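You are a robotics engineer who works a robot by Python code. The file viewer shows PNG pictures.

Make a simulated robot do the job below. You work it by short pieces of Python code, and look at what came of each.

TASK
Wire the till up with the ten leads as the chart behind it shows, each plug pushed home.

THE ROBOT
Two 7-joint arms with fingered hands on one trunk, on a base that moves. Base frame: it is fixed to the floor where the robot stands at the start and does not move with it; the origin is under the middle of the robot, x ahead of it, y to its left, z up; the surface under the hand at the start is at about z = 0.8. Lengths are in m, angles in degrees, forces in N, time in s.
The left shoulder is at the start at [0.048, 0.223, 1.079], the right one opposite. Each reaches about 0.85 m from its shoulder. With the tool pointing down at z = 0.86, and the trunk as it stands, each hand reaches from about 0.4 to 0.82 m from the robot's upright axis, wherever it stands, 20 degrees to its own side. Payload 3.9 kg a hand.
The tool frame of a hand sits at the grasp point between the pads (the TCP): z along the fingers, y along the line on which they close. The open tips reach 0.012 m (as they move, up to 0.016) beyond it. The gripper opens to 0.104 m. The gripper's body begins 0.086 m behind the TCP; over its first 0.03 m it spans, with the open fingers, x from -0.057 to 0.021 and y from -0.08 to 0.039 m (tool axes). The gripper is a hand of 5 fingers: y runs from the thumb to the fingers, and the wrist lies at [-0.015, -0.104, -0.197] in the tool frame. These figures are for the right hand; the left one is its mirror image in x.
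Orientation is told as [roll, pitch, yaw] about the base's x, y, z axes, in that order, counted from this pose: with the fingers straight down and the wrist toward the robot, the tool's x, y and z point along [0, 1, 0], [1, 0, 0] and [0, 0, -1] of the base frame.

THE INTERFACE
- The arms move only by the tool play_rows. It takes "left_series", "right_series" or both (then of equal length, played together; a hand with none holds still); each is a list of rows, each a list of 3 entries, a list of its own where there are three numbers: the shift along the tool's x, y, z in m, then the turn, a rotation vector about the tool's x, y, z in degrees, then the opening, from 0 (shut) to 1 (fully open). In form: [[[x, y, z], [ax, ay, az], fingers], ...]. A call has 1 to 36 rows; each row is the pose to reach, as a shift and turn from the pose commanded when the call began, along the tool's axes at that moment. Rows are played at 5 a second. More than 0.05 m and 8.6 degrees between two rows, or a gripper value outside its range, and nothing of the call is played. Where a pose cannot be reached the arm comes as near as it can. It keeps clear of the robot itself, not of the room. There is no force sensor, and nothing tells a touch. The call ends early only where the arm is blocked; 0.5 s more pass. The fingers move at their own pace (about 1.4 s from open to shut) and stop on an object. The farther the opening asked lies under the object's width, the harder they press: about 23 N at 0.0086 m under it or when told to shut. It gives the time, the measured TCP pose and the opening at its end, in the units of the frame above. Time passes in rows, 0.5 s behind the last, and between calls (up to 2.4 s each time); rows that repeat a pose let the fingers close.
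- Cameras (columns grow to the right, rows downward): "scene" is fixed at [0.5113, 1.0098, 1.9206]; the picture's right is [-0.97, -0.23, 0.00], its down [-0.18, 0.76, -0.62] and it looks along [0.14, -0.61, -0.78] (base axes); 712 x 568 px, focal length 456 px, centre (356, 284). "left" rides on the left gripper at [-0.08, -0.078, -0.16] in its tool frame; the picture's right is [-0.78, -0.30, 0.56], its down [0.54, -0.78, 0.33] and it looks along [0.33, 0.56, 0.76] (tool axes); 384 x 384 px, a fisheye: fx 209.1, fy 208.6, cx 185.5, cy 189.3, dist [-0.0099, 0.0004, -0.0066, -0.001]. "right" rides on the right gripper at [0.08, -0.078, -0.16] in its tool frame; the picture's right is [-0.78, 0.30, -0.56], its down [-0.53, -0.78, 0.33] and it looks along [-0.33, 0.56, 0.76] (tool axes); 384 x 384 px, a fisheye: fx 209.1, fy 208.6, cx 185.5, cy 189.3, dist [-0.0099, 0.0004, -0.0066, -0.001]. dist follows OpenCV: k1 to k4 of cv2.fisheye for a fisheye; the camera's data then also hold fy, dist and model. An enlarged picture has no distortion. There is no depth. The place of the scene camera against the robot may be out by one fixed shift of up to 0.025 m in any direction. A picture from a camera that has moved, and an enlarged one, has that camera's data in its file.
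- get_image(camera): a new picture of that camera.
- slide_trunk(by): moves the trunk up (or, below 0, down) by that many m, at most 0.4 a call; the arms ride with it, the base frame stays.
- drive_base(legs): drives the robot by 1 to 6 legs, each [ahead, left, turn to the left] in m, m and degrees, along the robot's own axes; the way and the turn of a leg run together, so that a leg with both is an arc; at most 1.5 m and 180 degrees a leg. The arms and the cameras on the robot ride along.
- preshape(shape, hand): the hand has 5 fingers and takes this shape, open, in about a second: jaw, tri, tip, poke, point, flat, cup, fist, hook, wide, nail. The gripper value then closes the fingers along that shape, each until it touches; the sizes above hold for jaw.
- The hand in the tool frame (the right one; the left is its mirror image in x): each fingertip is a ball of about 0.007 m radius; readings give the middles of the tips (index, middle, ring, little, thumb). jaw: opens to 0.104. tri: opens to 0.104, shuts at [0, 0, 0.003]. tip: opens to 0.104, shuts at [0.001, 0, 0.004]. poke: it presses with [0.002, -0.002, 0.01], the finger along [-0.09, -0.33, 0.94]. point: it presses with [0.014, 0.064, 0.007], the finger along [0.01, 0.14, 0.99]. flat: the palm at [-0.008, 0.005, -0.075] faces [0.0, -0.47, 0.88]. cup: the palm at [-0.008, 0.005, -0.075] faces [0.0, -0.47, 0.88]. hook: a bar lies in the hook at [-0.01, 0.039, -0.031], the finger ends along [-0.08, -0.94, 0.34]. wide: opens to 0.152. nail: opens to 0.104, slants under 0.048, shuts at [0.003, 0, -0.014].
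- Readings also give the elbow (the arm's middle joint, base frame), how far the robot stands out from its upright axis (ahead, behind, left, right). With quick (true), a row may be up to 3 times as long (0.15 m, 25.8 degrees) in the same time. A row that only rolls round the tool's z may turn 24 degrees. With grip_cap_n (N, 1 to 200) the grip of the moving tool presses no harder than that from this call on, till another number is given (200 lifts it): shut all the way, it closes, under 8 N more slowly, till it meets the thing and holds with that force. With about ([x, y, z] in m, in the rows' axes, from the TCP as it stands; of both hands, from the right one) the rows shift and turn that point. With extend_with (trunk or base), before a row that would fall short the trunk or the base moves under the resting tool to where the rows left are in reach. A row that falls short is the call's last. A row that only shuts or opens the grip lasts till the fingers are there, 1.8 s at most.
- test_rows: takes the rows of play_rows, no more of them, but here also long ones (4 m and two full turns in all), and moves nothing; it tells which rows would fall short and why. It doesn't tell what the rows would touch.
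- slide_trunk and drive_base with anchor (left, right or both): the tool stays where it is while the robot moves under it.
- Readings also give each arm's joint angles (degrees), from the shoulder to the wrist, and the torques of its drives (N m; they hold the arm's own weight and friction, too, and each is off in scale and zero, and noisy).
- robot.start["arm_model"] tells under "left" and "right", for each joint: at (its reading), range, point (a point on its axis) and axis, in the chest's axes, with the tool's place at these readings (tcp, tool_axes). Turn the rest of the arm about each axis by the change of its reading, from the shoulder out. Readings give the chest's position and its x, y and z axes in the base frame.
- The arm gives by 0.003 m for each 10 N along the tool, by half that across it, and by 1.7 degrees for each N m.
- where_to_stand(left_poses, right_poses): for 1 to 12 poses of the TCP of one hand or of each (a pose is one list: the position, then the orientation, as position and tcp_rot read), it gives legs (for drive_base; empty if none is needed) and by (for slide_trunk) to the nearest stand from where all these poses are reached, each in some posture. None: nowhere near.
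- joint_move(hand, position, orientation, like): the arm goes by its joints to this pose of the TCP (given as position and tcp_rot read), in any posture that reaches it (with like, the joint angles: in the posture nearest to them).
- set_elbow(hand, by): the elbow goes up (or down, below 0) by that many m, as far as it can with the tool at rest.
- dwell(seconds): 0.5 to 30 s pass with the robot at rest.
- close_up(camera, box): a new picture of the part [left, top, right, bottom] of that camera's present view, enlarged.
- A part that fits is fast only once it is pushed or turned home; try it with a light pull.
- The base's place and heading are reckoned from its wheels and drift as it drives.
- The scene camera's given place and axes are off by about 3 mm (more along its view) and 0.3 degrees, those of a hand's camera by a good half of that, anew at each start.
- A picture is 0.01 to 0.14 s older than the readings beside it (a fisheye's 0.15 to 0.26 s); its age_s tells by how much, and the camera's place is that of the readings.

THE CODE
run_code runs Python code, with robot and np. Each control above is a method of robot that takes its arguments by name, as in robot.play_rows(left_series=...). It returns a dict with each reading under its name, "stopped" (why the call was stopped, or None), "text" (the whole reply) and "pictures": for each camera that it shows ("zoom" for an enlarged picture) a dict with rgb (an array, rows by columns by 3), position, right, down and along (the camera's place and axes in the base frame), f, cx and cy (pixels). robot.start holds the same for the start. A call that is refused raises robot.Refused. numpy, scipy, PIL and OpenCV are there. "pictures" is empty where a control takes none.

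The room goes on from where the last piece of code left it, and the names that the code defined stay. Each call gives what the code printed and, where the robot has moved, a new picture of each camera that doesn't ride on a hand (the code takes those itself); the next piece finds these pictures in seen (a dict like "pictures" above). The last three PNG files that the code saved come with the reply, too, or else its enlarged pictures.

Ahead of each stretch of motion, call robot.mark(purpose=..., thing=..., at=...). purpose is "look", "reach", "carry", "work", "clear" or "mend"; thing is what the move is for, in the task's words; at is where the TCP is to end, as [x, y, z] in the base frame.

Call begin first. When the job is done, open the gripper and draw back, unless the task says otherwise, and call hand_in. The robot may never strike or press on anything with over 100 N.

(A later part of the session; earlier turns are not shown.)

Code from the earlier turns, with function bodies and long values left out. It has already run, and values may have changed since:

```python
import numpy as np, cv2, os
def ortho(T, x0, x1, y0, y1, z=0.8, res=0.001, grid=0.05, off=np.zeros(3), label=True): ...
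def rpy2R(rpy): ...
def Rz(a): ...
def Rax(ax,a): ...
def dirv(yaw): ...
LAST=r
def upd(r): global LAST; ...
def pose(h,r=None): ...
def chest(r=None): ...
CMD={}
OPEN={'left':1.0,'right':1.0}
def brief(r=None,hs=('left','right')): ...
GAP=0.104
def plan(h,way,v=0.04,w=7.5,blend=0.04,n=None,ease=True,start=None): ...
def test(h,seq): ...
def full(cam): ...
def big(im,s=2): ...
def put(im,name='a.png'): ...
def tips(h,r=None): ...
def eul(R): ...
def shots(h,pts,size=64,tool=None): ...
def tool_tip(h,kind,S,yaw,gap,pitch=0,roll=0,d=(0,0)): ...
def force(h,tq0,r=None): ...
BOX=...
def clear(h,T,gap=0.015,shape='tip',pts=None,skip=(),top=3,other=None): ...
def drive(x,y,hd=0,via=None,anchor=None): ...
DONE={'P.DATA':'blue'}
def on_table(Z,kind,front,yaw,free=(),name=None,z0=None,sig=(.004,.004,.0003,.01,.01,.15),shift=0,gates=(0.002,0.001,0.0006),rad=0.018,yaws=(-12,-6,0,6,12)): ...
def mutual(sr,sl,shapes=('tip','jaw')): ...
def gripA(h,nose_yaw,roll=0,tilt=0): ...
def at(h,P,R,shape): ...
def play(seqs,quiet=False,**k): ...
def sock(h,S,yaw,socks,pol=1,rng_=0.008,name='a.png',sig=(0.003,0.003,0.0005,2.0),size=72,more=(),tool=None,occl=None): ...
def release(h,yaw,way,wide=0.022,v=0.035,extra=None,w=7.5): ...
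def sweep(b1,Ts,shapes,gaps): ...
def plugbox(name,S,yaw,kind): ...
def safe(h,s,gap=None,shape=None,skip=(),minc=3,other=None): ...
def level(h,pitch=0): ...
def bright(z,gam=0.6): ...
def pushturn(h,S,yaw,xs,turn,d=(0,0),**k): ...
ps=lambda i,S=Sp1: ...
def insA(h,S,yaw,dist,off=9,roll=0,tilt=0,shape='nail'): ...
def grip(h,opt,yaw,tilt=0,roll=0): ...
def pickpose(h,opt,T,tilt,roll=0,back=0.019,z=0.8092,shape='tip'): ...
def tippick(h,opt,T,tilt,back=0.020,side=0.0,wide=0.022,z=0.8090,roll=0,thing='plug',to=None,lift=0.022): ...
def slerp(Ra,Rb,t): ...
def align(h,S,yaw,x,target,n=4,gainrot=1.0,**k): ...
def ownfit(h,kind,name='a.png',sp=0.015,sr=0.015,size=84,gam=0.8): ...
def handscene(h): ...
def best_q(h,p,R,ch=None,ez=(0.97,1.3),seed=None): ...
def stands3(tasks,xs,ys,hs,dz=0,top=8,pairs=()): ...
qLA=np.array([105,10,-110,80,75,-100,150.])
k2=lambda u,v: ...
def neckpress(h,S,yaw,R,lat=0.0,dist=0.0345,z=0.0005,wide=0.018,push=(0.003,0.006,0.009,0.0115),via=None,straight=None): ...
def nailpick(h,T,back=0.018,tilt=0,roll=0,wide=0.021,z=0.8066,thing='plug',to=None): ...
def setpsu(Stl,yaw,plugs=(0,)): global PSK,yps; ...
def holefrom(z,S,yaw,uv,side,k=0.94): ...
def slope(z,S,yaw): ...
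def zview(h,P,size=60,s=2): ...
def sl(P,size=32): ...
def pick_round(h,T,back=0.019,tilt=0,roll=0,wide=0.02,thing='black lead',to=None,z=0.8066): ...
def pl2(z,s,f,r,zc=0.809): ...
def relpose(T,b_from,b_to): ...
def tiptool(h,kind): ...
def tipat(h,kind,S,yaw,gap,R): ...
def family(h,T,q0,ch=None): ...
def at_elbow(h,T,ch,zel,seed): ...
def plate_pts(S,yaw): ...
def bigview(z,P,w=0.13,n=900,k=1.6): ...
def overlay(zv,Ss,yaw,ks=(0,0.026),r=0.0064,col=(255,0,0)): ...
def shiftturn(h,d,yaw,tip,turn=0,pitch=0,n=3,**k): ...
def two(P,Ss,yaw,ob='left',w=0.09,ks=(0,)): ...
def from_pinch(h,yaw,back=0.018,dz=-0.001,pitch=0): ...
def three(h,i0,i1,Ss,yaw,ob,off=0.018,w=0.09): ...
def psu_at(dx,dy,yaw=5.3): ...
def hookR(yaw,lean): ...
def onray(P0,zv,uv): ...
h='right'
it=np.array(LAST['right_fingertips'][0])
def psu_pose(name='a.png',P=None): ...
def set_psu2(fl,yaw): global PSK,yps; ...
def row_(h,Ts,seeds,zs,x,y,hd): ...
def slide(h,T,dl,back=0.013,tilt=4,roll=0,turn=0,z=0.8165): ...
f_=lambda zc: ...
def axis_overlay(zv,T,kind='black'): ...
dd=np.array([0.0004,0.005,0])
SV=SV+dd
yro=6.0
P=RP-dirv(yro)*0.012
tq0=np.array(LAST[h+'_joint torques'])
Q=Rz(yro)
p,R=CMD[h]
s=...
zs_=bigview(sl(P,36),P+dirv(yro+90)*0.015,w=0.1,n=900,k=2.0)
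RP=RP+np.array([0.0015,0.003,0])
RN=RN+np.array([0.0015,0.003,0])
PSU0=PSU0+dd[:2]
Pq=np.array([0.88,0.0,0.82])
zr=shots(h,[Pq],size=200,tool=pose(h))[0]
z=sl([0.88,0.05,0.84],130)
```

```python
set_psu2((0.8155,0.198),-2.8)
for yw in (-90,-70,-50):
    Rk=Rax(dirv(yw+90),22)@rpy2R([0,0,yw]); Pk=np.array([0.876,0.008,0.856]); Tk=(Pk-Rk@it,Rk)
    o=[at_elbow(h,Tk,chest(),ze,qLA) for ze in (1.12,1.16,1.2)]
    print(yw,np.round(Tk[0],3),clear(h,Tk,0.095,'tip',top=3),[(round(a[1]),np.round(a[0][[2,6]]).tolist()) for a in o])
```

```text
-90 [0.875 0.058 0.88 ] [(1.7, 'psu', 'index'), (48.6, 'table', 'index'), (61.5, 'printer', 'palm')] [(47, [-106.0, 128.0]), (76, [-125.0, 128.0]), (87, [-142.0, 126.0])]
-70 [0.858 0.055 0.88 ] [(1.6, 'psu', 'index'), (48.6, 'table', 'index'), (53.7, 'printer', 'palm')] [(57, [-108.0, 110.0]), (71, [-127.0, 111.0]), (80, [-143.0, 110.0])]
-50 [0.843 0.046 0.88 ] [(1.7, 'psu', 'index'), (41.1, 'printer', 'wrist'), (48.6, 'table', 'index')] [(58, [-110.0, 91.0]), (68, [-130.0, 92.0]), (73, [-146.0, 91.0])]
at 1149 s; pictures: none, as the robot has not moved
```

```python
yw=-82; Rk=Rax(dirv(yw+90),22)@rpy2R([0,0,yw]); Pk=np.array([0.876,0.005,0.856]); Tk=(Pk-Rk@it,Rk)
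robot.mark(purpose='work',thing='power supply, back to its place',at=[float(x) for x in Tk[0]+[0,0.065,0]])
s=plan(h,[(Tk[0]+[0,0.03,0.06],Rk,1.0,0.03),(Tk[0]+[0,0,0.03],Rk,1.0,0.01),(Tk[0],Rk,1.0)])
if safe(h,s,shape='tip',minc=1):
    play({h:s},quiet=True); tq0=np.array(LAST[h+'_joint torques']); print(LAST['right_finger_gap'],tips(h)[[0,4]])
    play({h:plan(h,[(Tk[0]+[0,0.068,0],Rk,1.0)],v=0.014)},quiet=True); print(force(h,tq0),tips(h)[0]); brief()
z=sl([0.88,0.12,0.84],130); put(np.clip(ortho([z],0.72,1.04,-0.10,0.32,z=0.871,res=0.0005,grid=0.02)*1.4,0,255),'a.png')
```

```text
right 9 rows; clear (8.7, 'psu', 'index', 7) q [ 123.   54. -122.   87.   92.  -87.  121.] OK
0.098 [[0.8776 0.0007 0.8546]
 [0.8622 0.1085 0.8994]]
[-9.7 16.1 -1.3] [0.8836 0.0621 0.857 ]
left [0.6841 0.6189 1.0208] [0.0, 0.3, -85.9] gap 0.0194 q [113  57 -84  97 130 -84 -51] elb [0.43 0.86 1.13] err mm [ 0.5 -2.8  1.6] deg 0.3
right [0.8729 0.1131 0.8806] [0.4, 21.1, -81.6] gap 0.098 q [ 123   47 -121   88   94  -88  128] elb [ 0.63 -0.06  1.16] err mm [ 4.5 -9.5  0.9] deg 1.0
at 1154 s; pictures: scene, a.png
```

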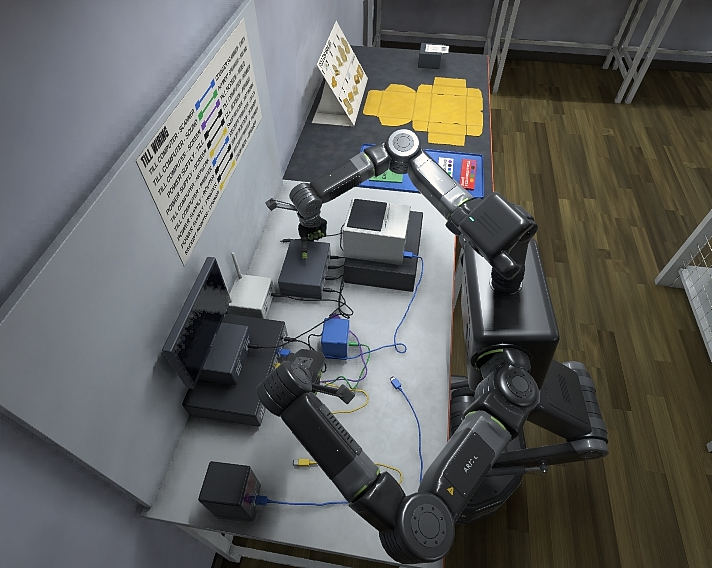

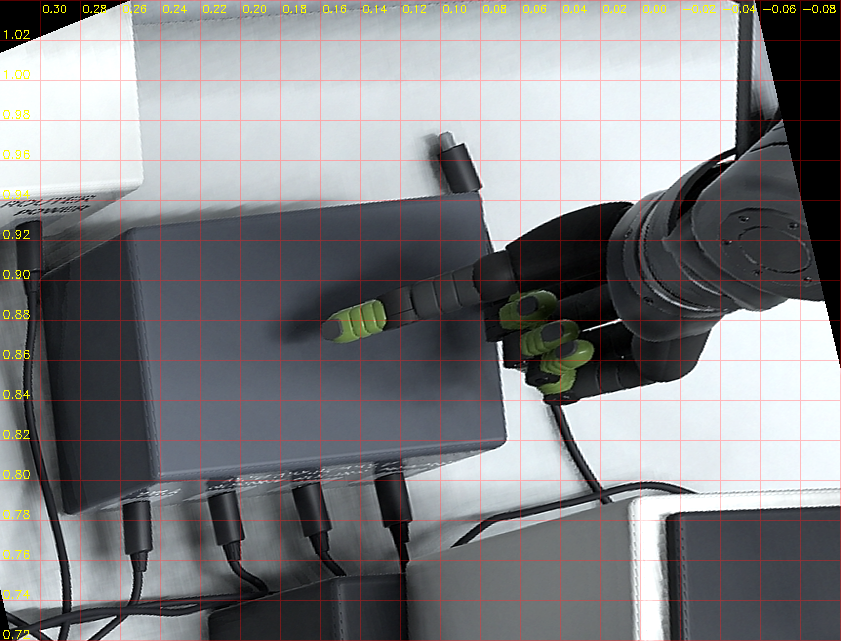

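```python
set_psu2((0.801,0.2405),6.0)
zf=full('left'); put(big(zf['rgb'],2.4),'a.png')
Zl=shots('left',[np.array(p_) for p_ in ([0.62,0.55,0.81],[0.78,0.58,0.81],[0.62,0.70,0.81],[0.55,0.45,0.81],[0.74,0.45,0.81])],size=170,tool=pose('left'))
put(ortho(Zl,0.42,0.90,0.36,0.82,z=0.809,res=0.0005,grid=0.02),'b.png')
```

```text
at 1160 s; pictures: a.png, b.png
```

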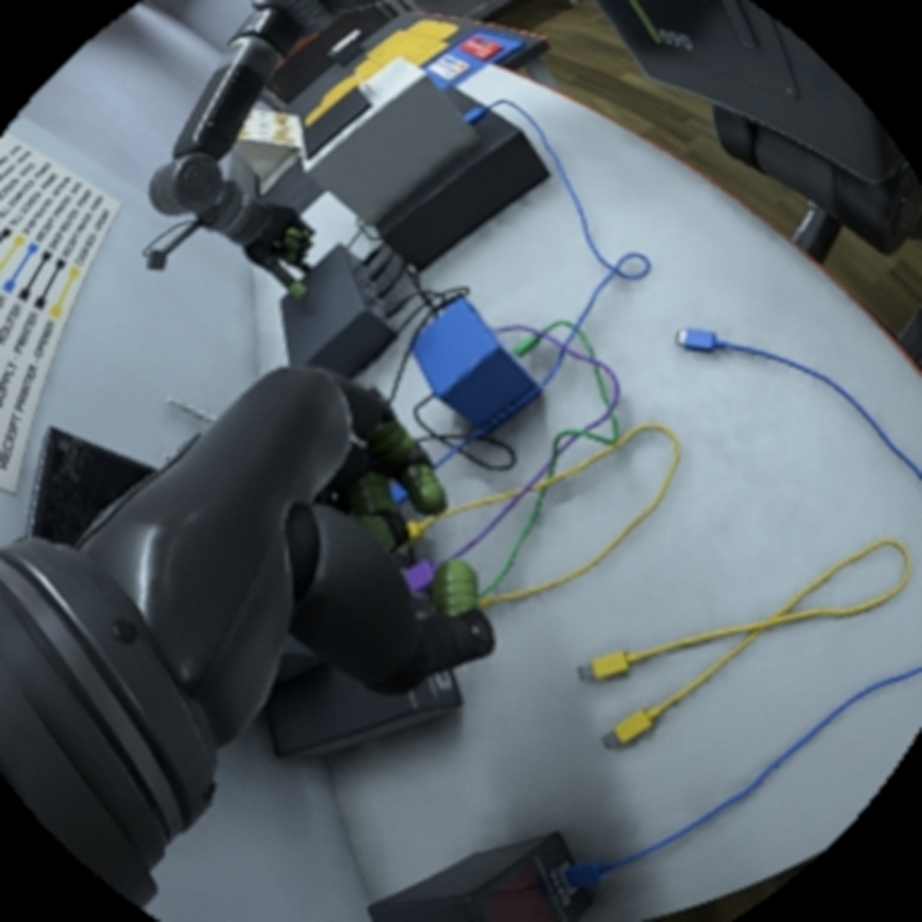

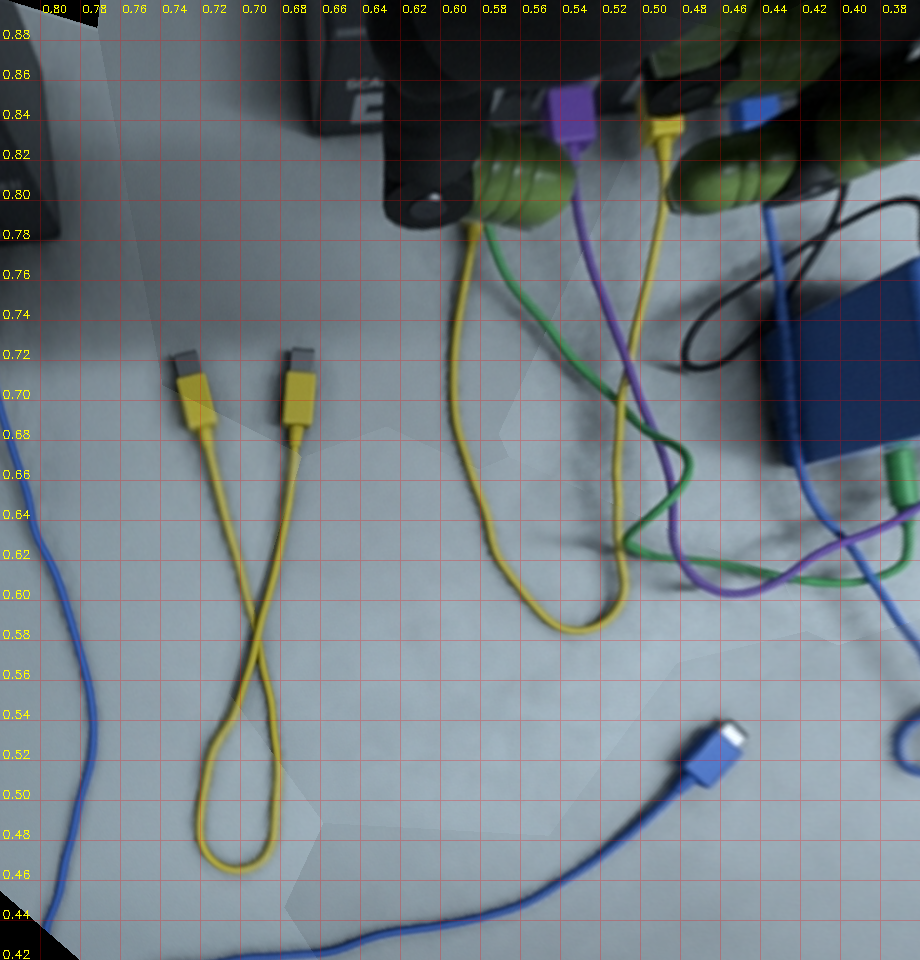

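```python
Ty=(np.array([0.715,0.595,0.8087]),Rz(0))
Tdr=at('left',[0.635,0.597,0.808],gripA('left',-10,0,0),'nail')
for tilt in (4,8,12):
    Ti=at('left',RN-dirv(yro)*0.016,grip('left','A',yro+3,tilt,0),'tip'); print(tilt,clear('left',Ti,0.014,'tip',top=5))
Tpk=pickpose('left','A',Ty,8); Ti=at('left',RN-dirv(yro)*0.016,grip('left','A',yro+3,8,0),'tip'); Tv=at('left',SV-dirv(5)*0.016,grip('left','A',8,13,0),'tip')
print(SV,clear('left',Tv,0.02,'tip',top=4))
Tobs=(np.array([0.955,0.07,0.95]),rpy2R([0,0,84])); qo=np.array([110,7,-104,34,136,-68,-52.])
for x in (0.22,0.25,0.28):
    for y in (0.08,0.14,0.2):
        row_('left',(Tdr,Tpk,Ti,Tv),(qLA,)*4,(1.14,1.14,1.12,1.14),x,y,10); row_('right',(Tobs,),(qo,),(1.12,),x,y,10)
```

```text
4 [(3.8, 'router', 'index'), (12.0, 'ant2', 'cam'), (17.6, 'comp', 'index'), (18.3, 'pl_rtpow', 'thumb'), (19.3, 'table', 'index')]
8 [(6.2, 'router', 'index'), (17.8, 'comp', 'index'), (18.2, 'pl_rtpow', 'thumb'), (19.4, 'table', 'index'), (23.7, 'ant2', 'cam')]
12 [(7.4, 'router', 'thumb'), (18.0, 'pl_rtpow', 'thumb'), (18.1, 'comp', 'index'), (19.4, 'table', 'index'), (27.2, 'psu', 'thumb')]
[0.9149 0.5636 0.893 ] [(6.1, 'scrbase', 'thumb'), (10.0, 'panel', 'cam'), (15.6, 'comp', 'index'), (28.2, 'pl_scrpow', 'thumb')]
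10 0.22 0.08 [([58, -140, 103, -76, 122], 149), ([51, -134, 93, -76, 130], 130), None, None]
10 0.22 0.08 [None]
10 0.22 0.14 [([53, -135, 109, -82, 130], 150), ([46, -130, 98, -82, 138], 132), None, ([2, -157, 20, -75, 107], 150)]
10 0.22 0.14 [None]
10 0.22 0.2 [([47, -131, 113, -87, 139], 150), ([40, -126, 101, -87, 145], 134), None, ([-3, -157, 27, -77, 114], 149)]
10 0.22 0.2 [None]
10 0.25 0.08 [([62, -144, 109, -77, 123], 149), ([55, -135, 100, -78, 132], 130), None, ([16, -139, 38, -74, 113], 149)]
10 0.25 0.08 [([6, -124, 13, -80, -71], 72)]
10 0.25 0.14 [([57, -138, 115, -83, 132], 150), ([51, -131, 105, -84, 140], 133), None, ([15, -128, 45, -82, 121], 148)]
10 0.25 0.14 [([18, -103, 25, -80, -69], 71)]
10 0.25 0.2 [([50, -133, 119, -88, 141], 150), ([44, -127, 108, -89, 148], 134), None, ([12, -124, 48, -86, 126], 147)]
10 0.25 0.2 [([24, -103, 26, -83, -73], 51)]
10 0.28 0.08 [([66, -149, 115, -78, 124], 149), ([60, -138, 106, -79, 134], 131), ([-12, -157, 34, -81, 126], 90), ([27, -122, 54, -82, 120], 149)]
10 0.28 0.08 [([21, -96, 43, -72, -56], 117)]
10 0.28 0.14 [([61, -141, 121, -84, 134], 150), ([55, -133, 112, -85, 143], 133), ([-19, -157, 24, -87, 126], 94), ([24, -118, 59, -87, 127], 147)]
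10 0.28 0.14 [([29, -97, 47, -74, -59], 88)]
10 0.28 0.2 [([53, -135, 125, -90, 144], 150), ([48, -128, 115, -91, 151], 135), None, ([19, -116, 62, -92, 133], 144)]
10 0.28 0.2 [([34, -98, 47, -77, -64], 64)]
at 1160 s; pictures: none, as the robot has not moved
```

```python
print([ (k,LAST[k]) for k in LAST if 'stand' in k or 'ahead' in k]); print(LAST['text'][-900:])
Tobs=(np.array([0.945,0.06,0.95]),rpy2R([0,0,84]))
for hd in (2,6,10):
  for x in (0.28,0.295):
    for y in (0.08,0.14):
        row_('left',(Tdr,Tpk,Ti,Tv),(qLA,)*4,(1.14,1.14,1.10,1.14),x,y,hd); row_('right',(Tobs,),(qo,),(1.12,),x,y,hd)
```

```text
[('stands out', [0.58, 0.416, 0.553, 0.531])]
96.7, 129.9, -84.2, -50.7]
left_joint torques: [12.3, -1.87, 6.69, -1.45, 0.46, 0.43, -0.06]
left_elbow: [0.4348, 0.8623, 1.1278]
right_position: [0.8729, 0.1131, 0.8806]
right_tcp_rot: [0.4, 21.1, -81.6]
right_finger_gap: 0.098
right_shape: nail
right_fingertips: [[0.0031, 0.057, 0.0033], [-0.0089, -0.0042, -0.0468], [-0.0254, -0.007, -0.0561], [-0.0362, -0.008, -0.0621], [0.0002, -0.0587, 0.0016]]
right_joint angles: [122.6, 46.7, -121.3, 87.8, 94.2, -87.5, 128.0]
right_joint torques: [12.75, -8.52, 9.92, 4.59, 4.04, 1.0, -0.29]
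right_elbow: [0.6255, -0.0552, 1.1577]
right joints allow a turn about the tool's z of: [90.0, -230.0]
trunk travel left (down, up): [-0.196, 0.196]
robot x, y, heading: [0.2823, 0.343, 9.6]
stands out: [0.58, 0.416, 0.553, 0.531]
chest position: [0.2953, 0.3433, 1.0771]
chest axes: [[0.9754, 0.1677, -0.1427], [-0.169, 0.9856, 0.0029], [0.1412, 0.0212, 0.9898]]
2 0.28 0.08 [([87, -157, 120, -88, 116], 147), ([71, -156, 112, -80, 135], 131), ([12, -117, 53, -95, 138], 118), ([42, -121, 66, -86, 124], 147)]
2 0.28 0.08 [([6, -99, 27, -77, -63], 109)]
2 0.28 0.14 [([74, -157, 127, -87, 133], 150), ([66, -145, 118, -86, 144], 134), ([4, -119, 47, -96, 140], 121), ([38, -117, 70, -91, 131], 145)]
2 0.28 0.14 [([14, -98, 34, -78, -65], 90)]
2 0.295 0.08 [([91, -98, 123, -90, 115], 146), ([74, -157, 115, -82, 134], 131), ([16, -114, 59, -98, 142], 123), ([45, -120, 71, -87, 126], 147)]
2 0.295 0.08 [([11, -95, 39, -73, -57], 128)]
2 0.295 0.14 [([79, -157, 129, -90, 132], 149), ([68, -147, 121, -87, 145], 134), ([7, -115, 54, -99, 144], 128), ([41, -117, 75, -93, 133], 144)]
2 0.295 0.14 [([19, -96, 44, -75, -60], 100)]
6 0.28 0.08 [([73, -157, 118, -80, 123], 149), ([65, -145, 109, -80, 135], 131), ([4, -121, 45, -93, 134], 111), ([35, -121, 60, -84, 122], 148)]
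6 0.28 0.08 [([16, -96, 40, -73, -57], 126)]
6 0.28 0.14 [([66, -150, 124, -85, 135], 150), ([61, -137, 115, -86, 143], 133), ([-6, -128, 37, -93, 135], 112), ([31, -117, 65, -89, 129], 146)]
6 0.28 0.14 [([24, -96, 44, -75, -61], 98)]
6 0.295 0.08 [([78, -157, 120, -83, 121], 149), ([68, -147, 112, -81, 135], 131), ([8, -116, 52, -95, 138], 118), ([38, -119, 66, -86, 124], 147)]
6 0.295 0.08 [([20, -95, 49, -71, -53], 129)]
6 0.295 0.14 [([68, -153, 127, -85, 135], 150), ([63, -139, 118, -87, 144], 133), ([-1, -119, 46, -96, 140], 121), ([34, -116, 70, -91, 131], 145)]
6 0.295 0.14 [([27, -96, 52, -73, -57], 98)]
10 0.28 0.08 [([66, -149, 115, -78, 124], 149), ([60, -138, 106, -79, 134], 131), ([-7, -134, 34, -88, 129], 98), ([27, -122, 54, -82, 120], 149)]
10 0.28 0.08 [([25, -96, 49, -71, -53], 126)]
10 0.28 0.14 [([61, -141, 121, -84, 134], 150), ([55, -133, 112, -85, 143], 133), ([-19, -157, 24, -87, 126], 94), ([24, -118, 59, -87, 127], 147)]
10 0.28 0.14 [([32, -97, 52, -73, -57], 96)]
10 0.295 0.08 [([68, -153, 118, -78, 125], 150), ([62, -139, 109, -80, 135], 131), ([0, -121, 44, -93, 134], 111), ([30, -120, 60, -84, 122], 148)]
10 0.295 0.08 [([28, -96, 56, -69, -50], 129)]
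10 0.295 0.14 [([63, -144, 124, -85, 135], 150), ([57, -133, 115, -86, 143], 133), ([-10, -129, 37, -92, 135], 112), ([27, -116, 65, -89, 129], 146)]
10 0.295 0.14 [([35, -96, 59, -72, -54], 97)]
at 1160 s; pictures: none, as the robot has not moved
```

```python
robot.mark(purpose='reach',thing='yellow network lead, to draw its plug out',at=[0.745,0.597,0.795])
p,R=CMD[h]
s=plan(h,[(p+[0,-0.025,0.004],R,1.0,0.008),(p+[0.01,-0.025,0.06],R,0.6,0.02),(np.array([0.90,0.11,0.97]),rpy2R([0,0,-60]),0.0)])
if safe(h,s[2:],shape='tip'):
    play({h:s},quiet=True)
    sweep((0.285,0.13,6),{k:pose(k) for k in ('left','right')},{'left':'nail','right':'nail'},{'left':0.02,'right':0.0})
    drive(0.285,0.13,6); brief()
    Rd=gripA('left',-8,0,0); Th=at('left',[0.742,0.598,0.855],Rd,'nail')
    p,R=CMD['left']; pr,Rr_=CMD['right']
    sL=plan('left',[(np.array([0.70,0.52,0.99]),rpy2R([0,0,0]),0.004/GAP,0.05),(Th[0]+[0,0,0.06],slerp(rpy2R([0,0,0]),Rd,0.9),0.004/GAP,0.03),(Th[0],Rd,0.004/GAP)],w=8.3)
    sR=plan('right',[((pr+Tobs[0])/2+[0,0,0.01],rpy2R([0,0,10]),0.0,0.03),(Tobs[0],Tobs[1],0.0)],n=len(sL))
    a_,b_=safe('left',sL),safe('right',sR); mutual(sR,sL,('nail','nail'))
    if a_ and b_: play({'left':sL,'right':sR},quiet=True)
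    brief()
    Pq=np.array([0.76,0.59,0.805]); zl=bigview(shots('left',[Pq],size=150,tool=pose('left'))[0],Pq,w=0.16,k=1.6); put(zl['rgb'],'a.png')
    put(ortho([zl],0.68,0.86,0.52,0.68,z=0.8045,res=0.0002,grid=0.02),'b.png')
```

```text
right 8 rows; clear (20.7, 'psu', 'index', 0) q [ 132.   39. -124.   89.   81.  -94.  112.] OK
sweep left (134.1, 'speaker', 'index')
sweep right (95.3, 'printer', 'little')
base [0.2852, 0.1275, 6.0] None
left [0.7033 0.3777 1.0208] [0.0, 0.1, -89.6] gap 0.0194 q [113  57 -84  96 130 -84 -51] elb [0.47 0.64 1.13] err mm [0. 0. 0.] deg 0.0
right [ 0.8863 -0.1438  0.9686] [-0.2, 0.2, -63.6] gap 0.0002 q [ 130   40 -122   89   80  -94  111] elb [ 0.6  -0.26  1.2 ] err mm [0. 0. 0.] deg 0.0
left 24 rows; clear (47.0, 'table', 'index', 23) q [ 104.   62. -104.  103.   58.  -98.  117.] OK
right 24 rows; clear (70.9, 'wall', 'palm', 23) q [106.  23. -91.  45. 125. -76. -58.] OK
mutual (326.1, 'other arm', 'arm')
left [0.7413 0.6007 0.8412] [-0.1, 0.3, 81.8] gap 0.0042 q [ 104   62 -104  103   58  -98  117] elb [0.45 0.65 1.09] err mm [2.1 1.3 0.9] deg 0.4
right [0.9457 0.0593 0.9493] [0.0, -0.1, 83.9] gap 0.0002 q [106  24 -91  46 125 -76 -58] elb [ 0.67 -0.17  1.12] err mm [ 0.7 -0.7 -0.7] deg 0.1
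at 1171 s; pictures: scene, a.png, b.png
```

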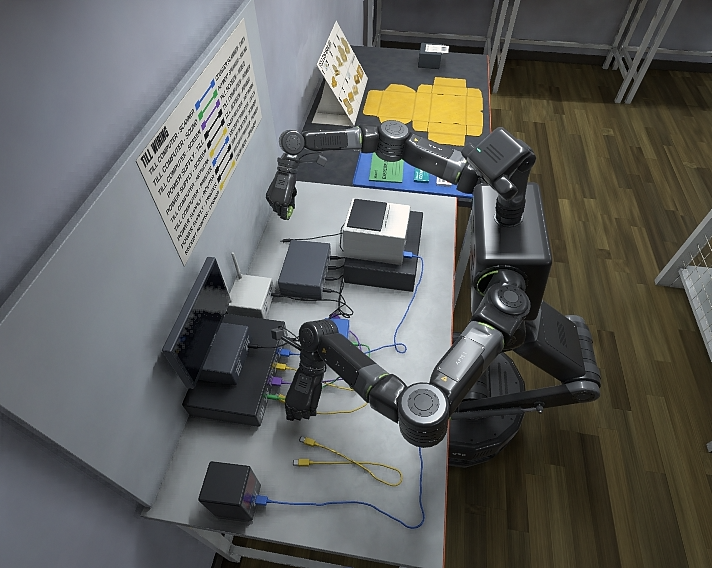

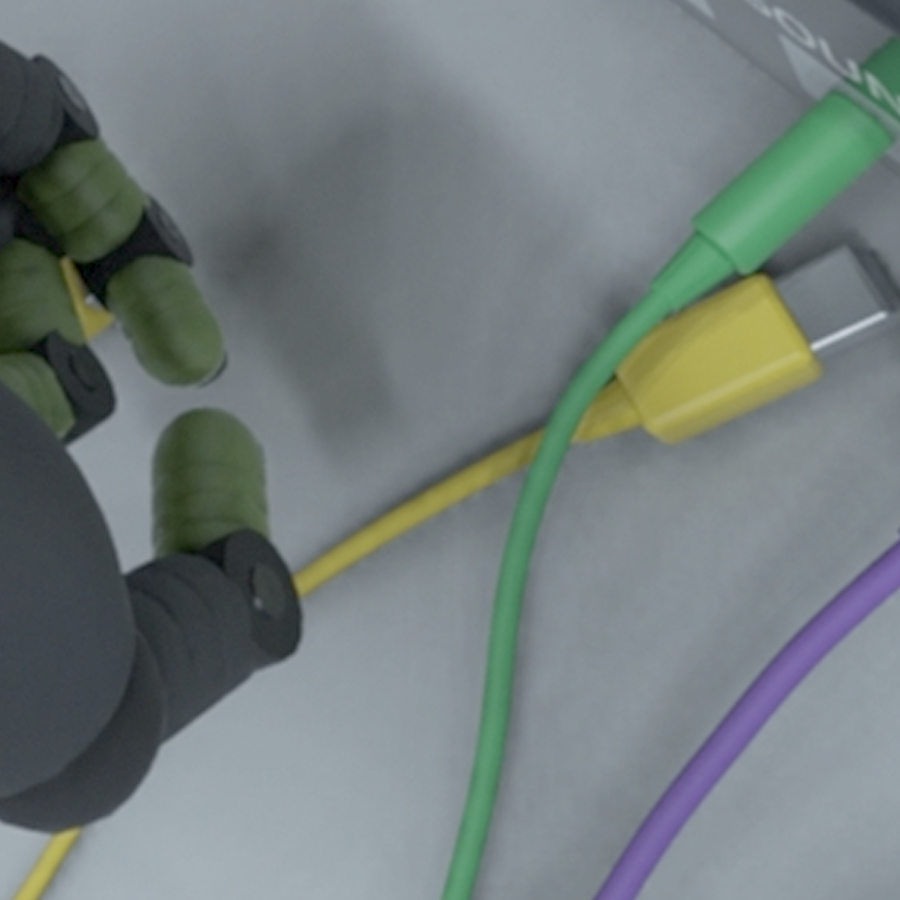

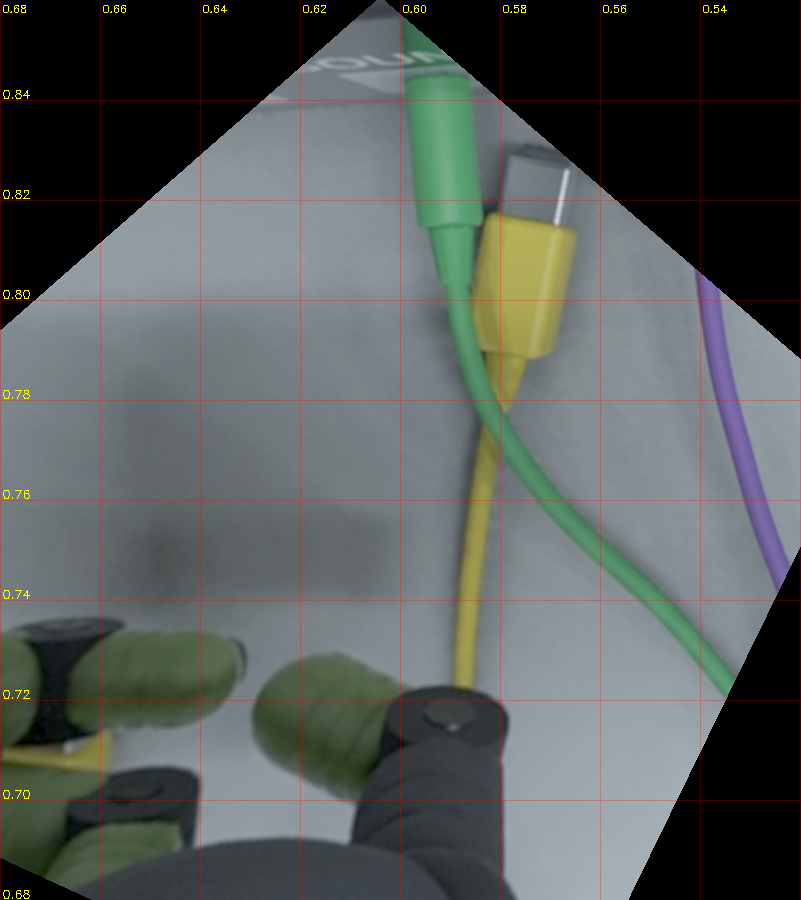

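```python
h='left'; lag=pose(h)[0]-CMD[h][0]; lag[2]=0
Rd=gripA(h,-3,0,0); Pc=np.array([0.717,0.5877,0.8064])-lag*0.8; Td=at(h,Pc,Rd,'nail'); tq0=np.array(LAST[h+'_joint torques'])
play({h:plan(h,[(Td[0]+[0,0,0.012],Rd,0.012/GAP,0.006),(Td[0],Rd,0.012/GAP)],n=4)},quiet=True); print(force(h,tq0),tips(h)[[0,4]])
robot.mark(purpose='work',thing='yellow network lead, drawing its plug out',at=[0.615,0.60,0.795])
play({h:[(Td[0],Rd,0.0)]},quiet=True,grip_cap_n=6); print(LAST['left_finger_gap'])
s=plan(h,[(Td[0]+[-0.02,0.002,0.002],Rd,0,0.01),(Td[0]+[-0.105,0.014,0.003],gripA(h,-8,0,0),0)],v=0.022)
if safe(h,s,minc=-3): play({h:s},quiet=True)
brief()
Pq=np.array([0.70,0.595,0.805]); zl=bigview(shots('left',[Pq],size=150,tool=pose('left'))[0],Pq,w=0.16,k=1.6); put(zl['rgb'],'a.png')
```

```text
[ 0.1 -0.6 -5.2] [[0.7178 0.6034 0.8063]
 [0.7149 0.5761 0.8068]]
0.0032
left 7 rows; clear (-0.7, 'table', 'index', 0) q [  99.   81. -108.  128.   49.  -98.  125.] OK
left [0.6075 0.6035 0.7942] [-0.3, 0.2, 82.2] gap 0.0001 q [  97   81 -106  128   48  -97  125] elb [0.34 0.68 1.07] err mm [ 0.1  1.7 -0.5] deg 0.4
right [0.9451 0.058  0.9502] [0.0, -0.1, 83.9] gap 0.0002 q [105  24 -91  45 125 -76 -59] elb [ 0.67 -0.17  1.12] err mm [ 0.1 -2.   0.2] deg 0.1
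at 1175 s; pictures: scene, a.png
```

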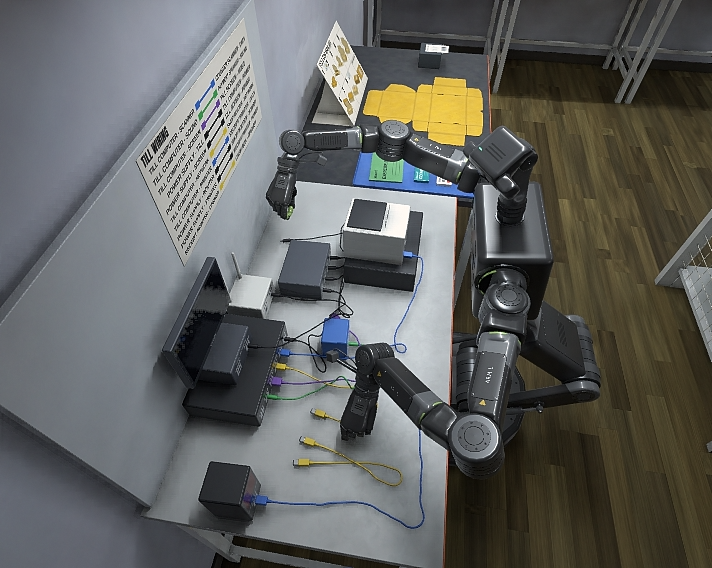

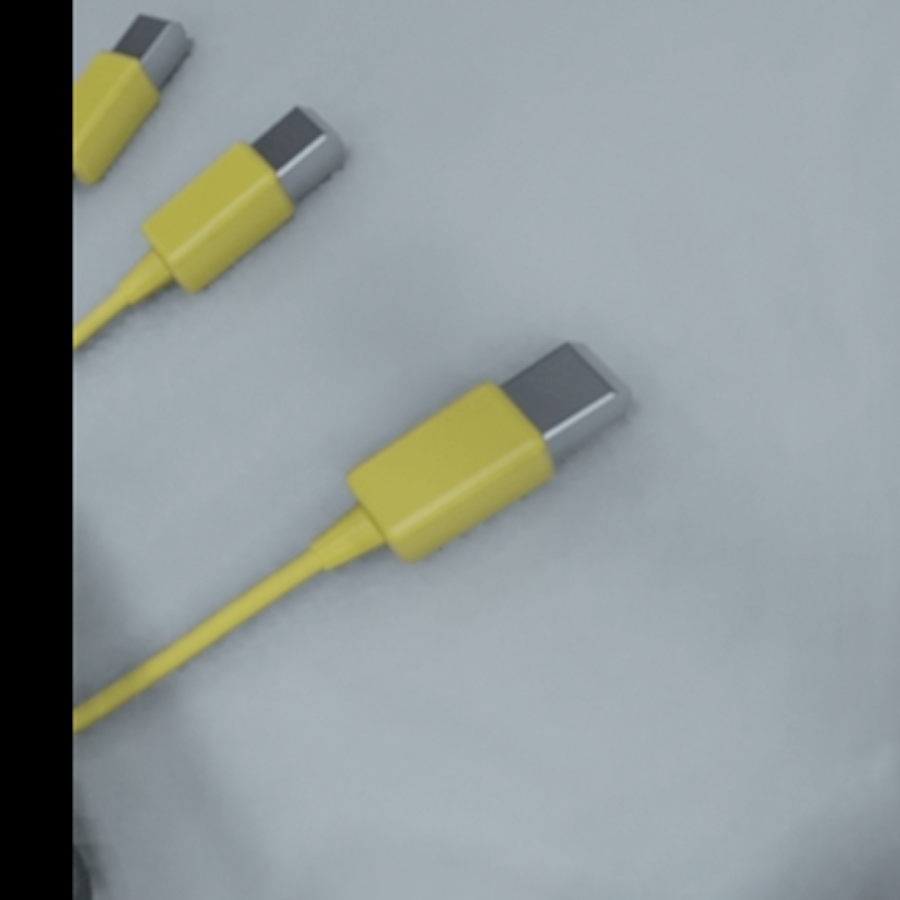

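```python
Ty=pl2(zl,1,(520,415),(378,512),0.812)
Ty=(np.array([Ty[0][0],Ty[0][1],0.8087]),Ty[1])
p,R=CMD[h]; Tpk=pickpose(h,'A',Ty,8,back=0.02)
robot.mark(purpose='reach',thing='yellow network lead, router end',at=[float(x) for x in Tpk[0]])
s=[(p,R,0.014/GAP)]+plan(h,[(p+[0.01,0,0.035],R,0.014/GAP,0.015),(Tpk[0]+[0,0,0.05],Tpk[1],0.03/GAP)],start=(p,R,0.014/GAP))
play({h:s},quiet=True,grip_cap_n=200)
upd(robot.preshape(shape='tip',hand=h)); OPEN[h]=1.0
play({h:plan(h,[(Tpk[0]+[0,0,0.03],Tpk[1],0.024/GAP)],n=5)},quiet=True); brief()
Z=shots(h,[Ty[0]-Ty[1][:,0]*0.01],size=96,tool=pose(h))
T2=on_table(Z,'yellow',Ty[0],eul(Ty[1])[2],name='a.png',z0=0.8025,rad=0.008)
```

```text
[0.7093 0.5886 0.812 ] -4.9
left [0.6891 0.592  0.8419] [-8.0, 0.2, 85.2] gap 0.0272 q [ 101   72 -101  119   53  -99  128] elb [0.4  0.67 1.08] err mm [ 0.7  1.6 -0.7] deg 0.2
right [0.9452 0.0581 0.9502] [0.0, -0.1, 83.9] gap 0.0002 q [105  24 -91  45 125 -76 -59] elb [ 0.67 -0.17  1.11] err mm [ 0.2 -1.9  0.2] deg 0.1
yellow front [0.705  0.5974 0.8086] rpy [  0.    0.  -16.9] (0, nan, array([], dtype=float64)) {}
at 1181 s; pictures: scene, a.png
```

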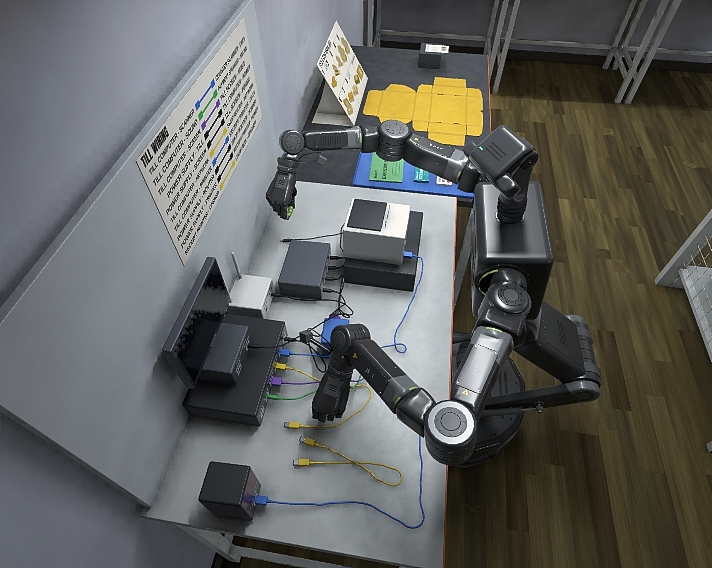

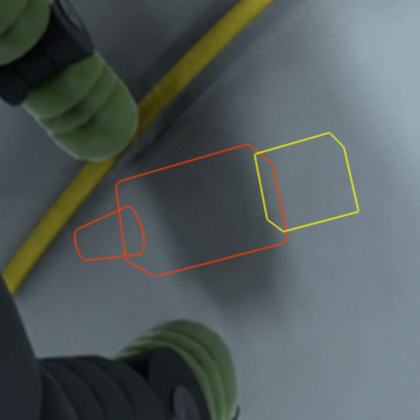

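```python
Pq=np.array([0.755,0.63,0.808]); zl=bigview(shots(h,[Pq],size=130,tool=pose(h))[0],Pq,w=0.16,k=1.6)
put(ortho([zl],0.68,0.86,0.55,0.72,z=0.812,res=0.0002,grid=0.02),'b.png')
z=sl(Pq,48); put(big(bright(z)['rgb'],1.1),'c.png')
```

```text
at 1181 s; pictures: b.png, c.png
```

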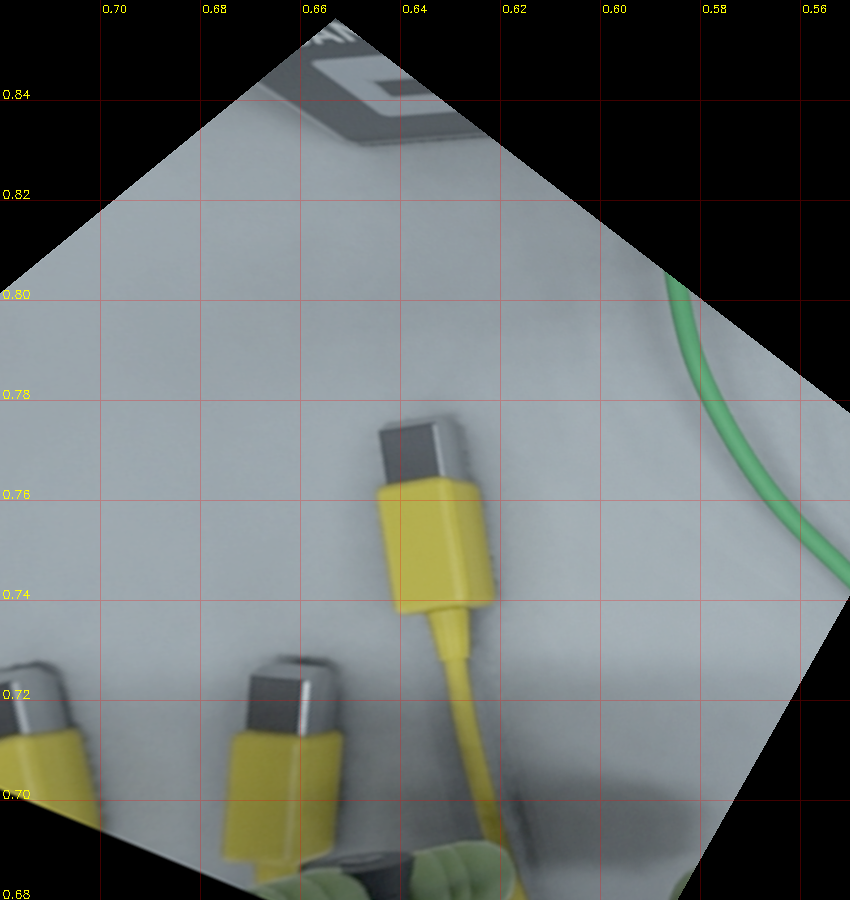

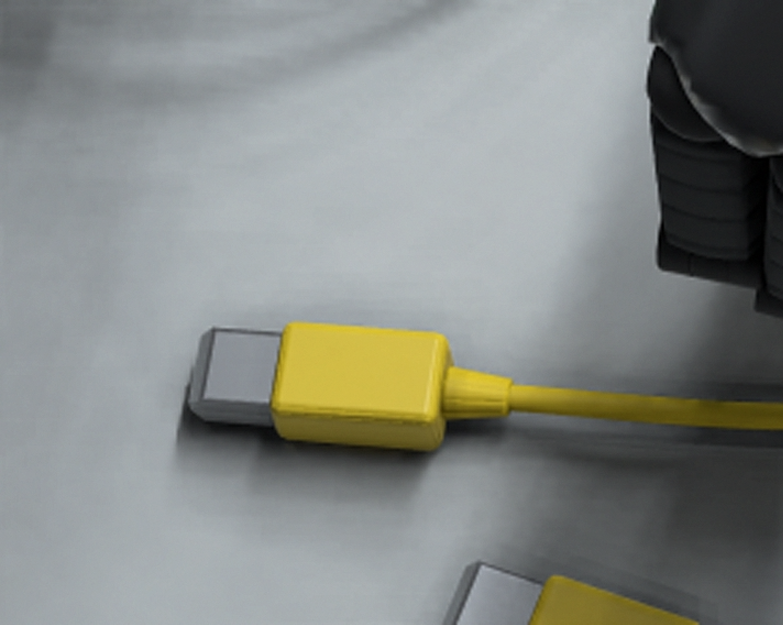

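```python
Ty=(np.array([0.7645,0.636,0.8087]),Rz(8.5))
BOX['pl_yb']=((0.688,0.672),-4,0.039,0.0146,0.8,0.815)
for tilt in (4,8): print(tilt,clear(h,pickpose(h,'A',Ty,tilt,back=0.02),0.022,'tip',top=3))
Tpk=pickpose(h,'A',Ty,6,back=0.02)
play({h:plan(h,[(Tpk[0]+[0,0,0.03],Tpk[1],0.022/GAP)],n=4)},quiet=True); brief()
Z=shots(h,[Ty[0]-Ty[1][:,0]*0.01],size=96,tool=pose(h))
T2=on_table(Z,'yellow',Ty[0],eul(Ty[1])[2],name='a.png',z0=0.8025,rad=0.008)
```

```text
4 [(1.7, 'table', 'index'), (9.1, 'pl_yb', 'index'), (49.8, 'pl_sound', 'thumb')]
8 [(1.8, 'table', 'index'), (8.4, 'pl_yb', 'index'), (51.7, 'pl_sound', 'thumb')]
left [0.7455 0.6359 0.8411] [-5.9, 0.5, 98.6] gap 0.0212 q [ 102   62 -102   97   58 -100  129] elb [0.45 0.65 1.08] err mm [ 1.6  3.  -1.5] deg 0.5
right [0.9451 0.0583 0.9505] [0.0, -0.1, 83.9] gap 0.0002 q [106  24 -91  46 125 -76 -58] elb [ 0.67 -0.17  1.12] err mm [ 0.1 -1.7  0.5] deg 0.1
yellow front [0.7634 0.6378 0.8087] rpy [-0.3 -0.  10. ] (218, 0.13, array([], dtype=float64)) {}
at 1182 s; pictures: scene, a.png
```

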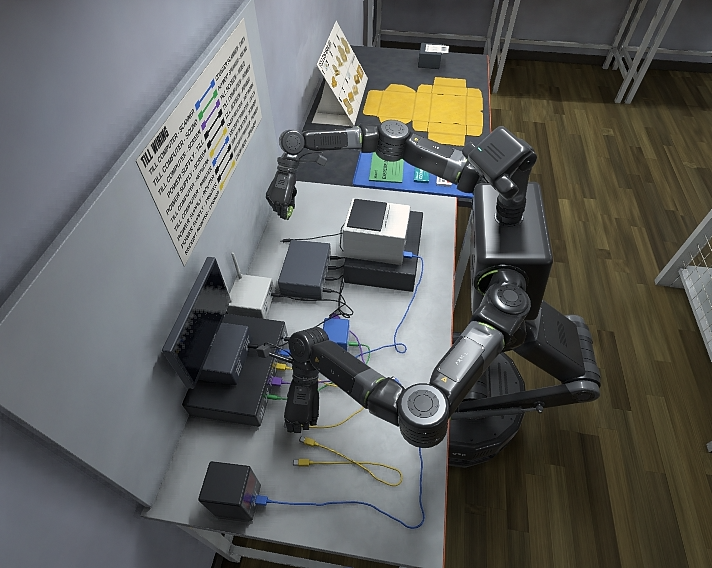

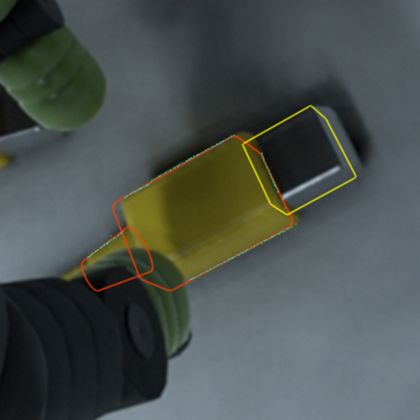

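```python
def pick_flat(h,T,tilt,back=0.020,wide=0.022,thing='plug',to=None,z=0.809,roll=0):
    lag=pose(h)[0]-CMD[h][0]; lag[2]=0
    tippick(h,'A',(T[0]-0.8*lag,T[1]),tilt,back=back,wide=wide,thing=thing,to=to,z=z,roll=roll)
T3=(T2[0]+T2[1][:,0]*0.001,Rz(10))
pick_flat(h,T3,7,back=0.0195,wide=0.023,thing='yellow network lead, router end',to=RN-dirv(yro)*0.02); brief()
To=ownfit(h,'yellow')
```

```text
down: force [-0.4  0.  -1.2] tips z [0.8097 0.8094] lag [0.7 2.  0.7]
gap 0.0093 [-0.0008, 0.0116, 0.004] [-0.0003, -0.0123, 0.0031]
left [0.7434 0.6349 0.8337] [-7.3, 0.3, 99.8] gap 0.0093 q [ 100   62 -101   97   57 -100  131] elb [0.45 0.65 1.08] err mm [ 0.5  2.8 -0.7] deg 0.5
right [0.9453 0.0581 0.9502] [0.0, -0.1, 83.9] gap 0.0002 q [106  24 -91  46 125 -76 -58] elb [ 0.67 -0.17  1.12] err mm [ 0.3 -1.9  0.2] deg 0.1
yellow front [0.7632 0.6362 0.831 ] rpy [ 0.3  0.3 13.5] (291, 0.19) pinch in plug frame [-19.7   0.3  -0.1]
at 1186 s; pictures: scene, a.png
```

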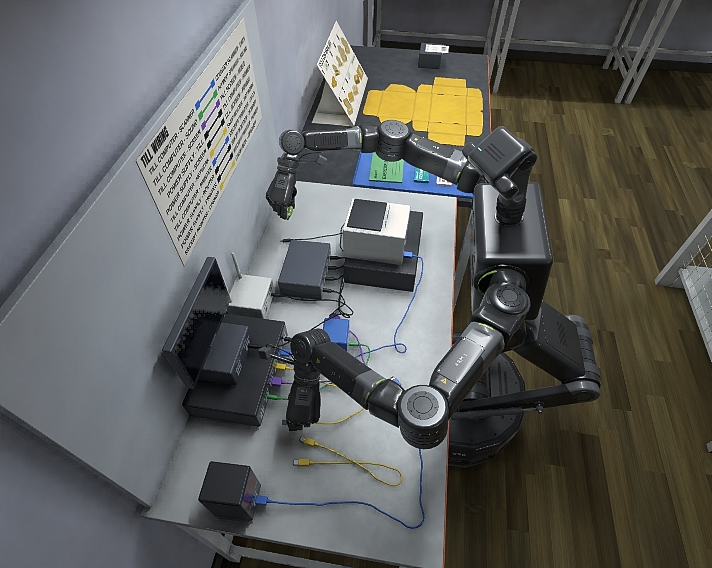

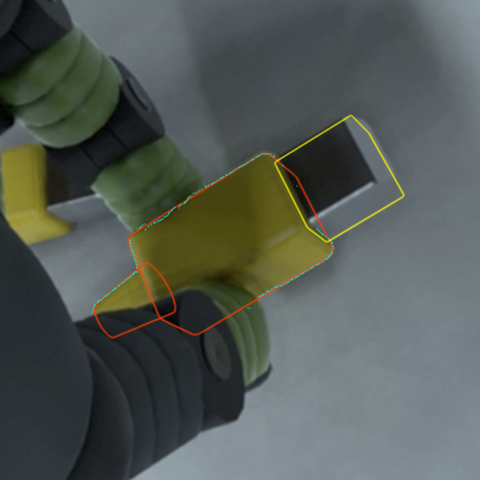

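```python
BOX.pop('pl_yb',None); level(h,0)
Tg=tool_tip(h,'yellow',RN,yro,0.013); p,R=CMD[h]
s=plan(h,[(p+[0,-0.02,0.11],R,0,0.05),(np.array([0.80,0.40,0.975]),Tg[1],0,0.05),(np.array([0.83,0.34,0.94]),Tg[1],0)],v=0.035)
mutual([CMD['right']+(0.0,)]*len(s),s,('nail','tip'))
if safe(h,s,gap=0.01,minc=0): play({h:s},quiet=True)
brief()
S2,y2,Zs=sock('left',RN,yro,[(0,'yellow')],pol=-1,rng_=0.015,name='a.png',tool=pose('left')); print(S2,y2)
z=sl([0.94,0.30,0.83],48); put(big(z['rgb'],1.2),'c.png')
z2=sl([0.74,0.44,0.87],130); put(big(bright(z2)['rgb'],1.3),'b.png')
```

```text
mutual (161.3, 'other cam', 'index')
left 14 rows; clear (36.6, 'table', 'index', 0) q [ 116.   18. -106.   82.   82. -110.  146.] OK
left [0.8302 0.3419 0.9388] [-7.1, 0.3, 92.5] gap 0.0088 q [ 123   16 -115   83   90 -103  147] elb [0.59 0.46 1.19] err mm [ 0.2  1.9 -1.2] deg 0.3
right [0.9457 0.0586 0.951 ] [0.0, -0.1, 83.9] gap 0.0002 q [106  24 -91  46 125 -76 -58] elb [ 0.67 -0.17  1.12] err mm [ 0.7 -1.4  1. ] deg 0.1
face [0.9394 0.3244 0.8268] yaw 3.5 moved mm [-0.1 -0.2 -0. ] n 161 rms 0.13
[0.9394 0.3244 0.8268] 3.5390249070385598
at 1190 s; pictures: scene, a.png, c.png, b.png
```

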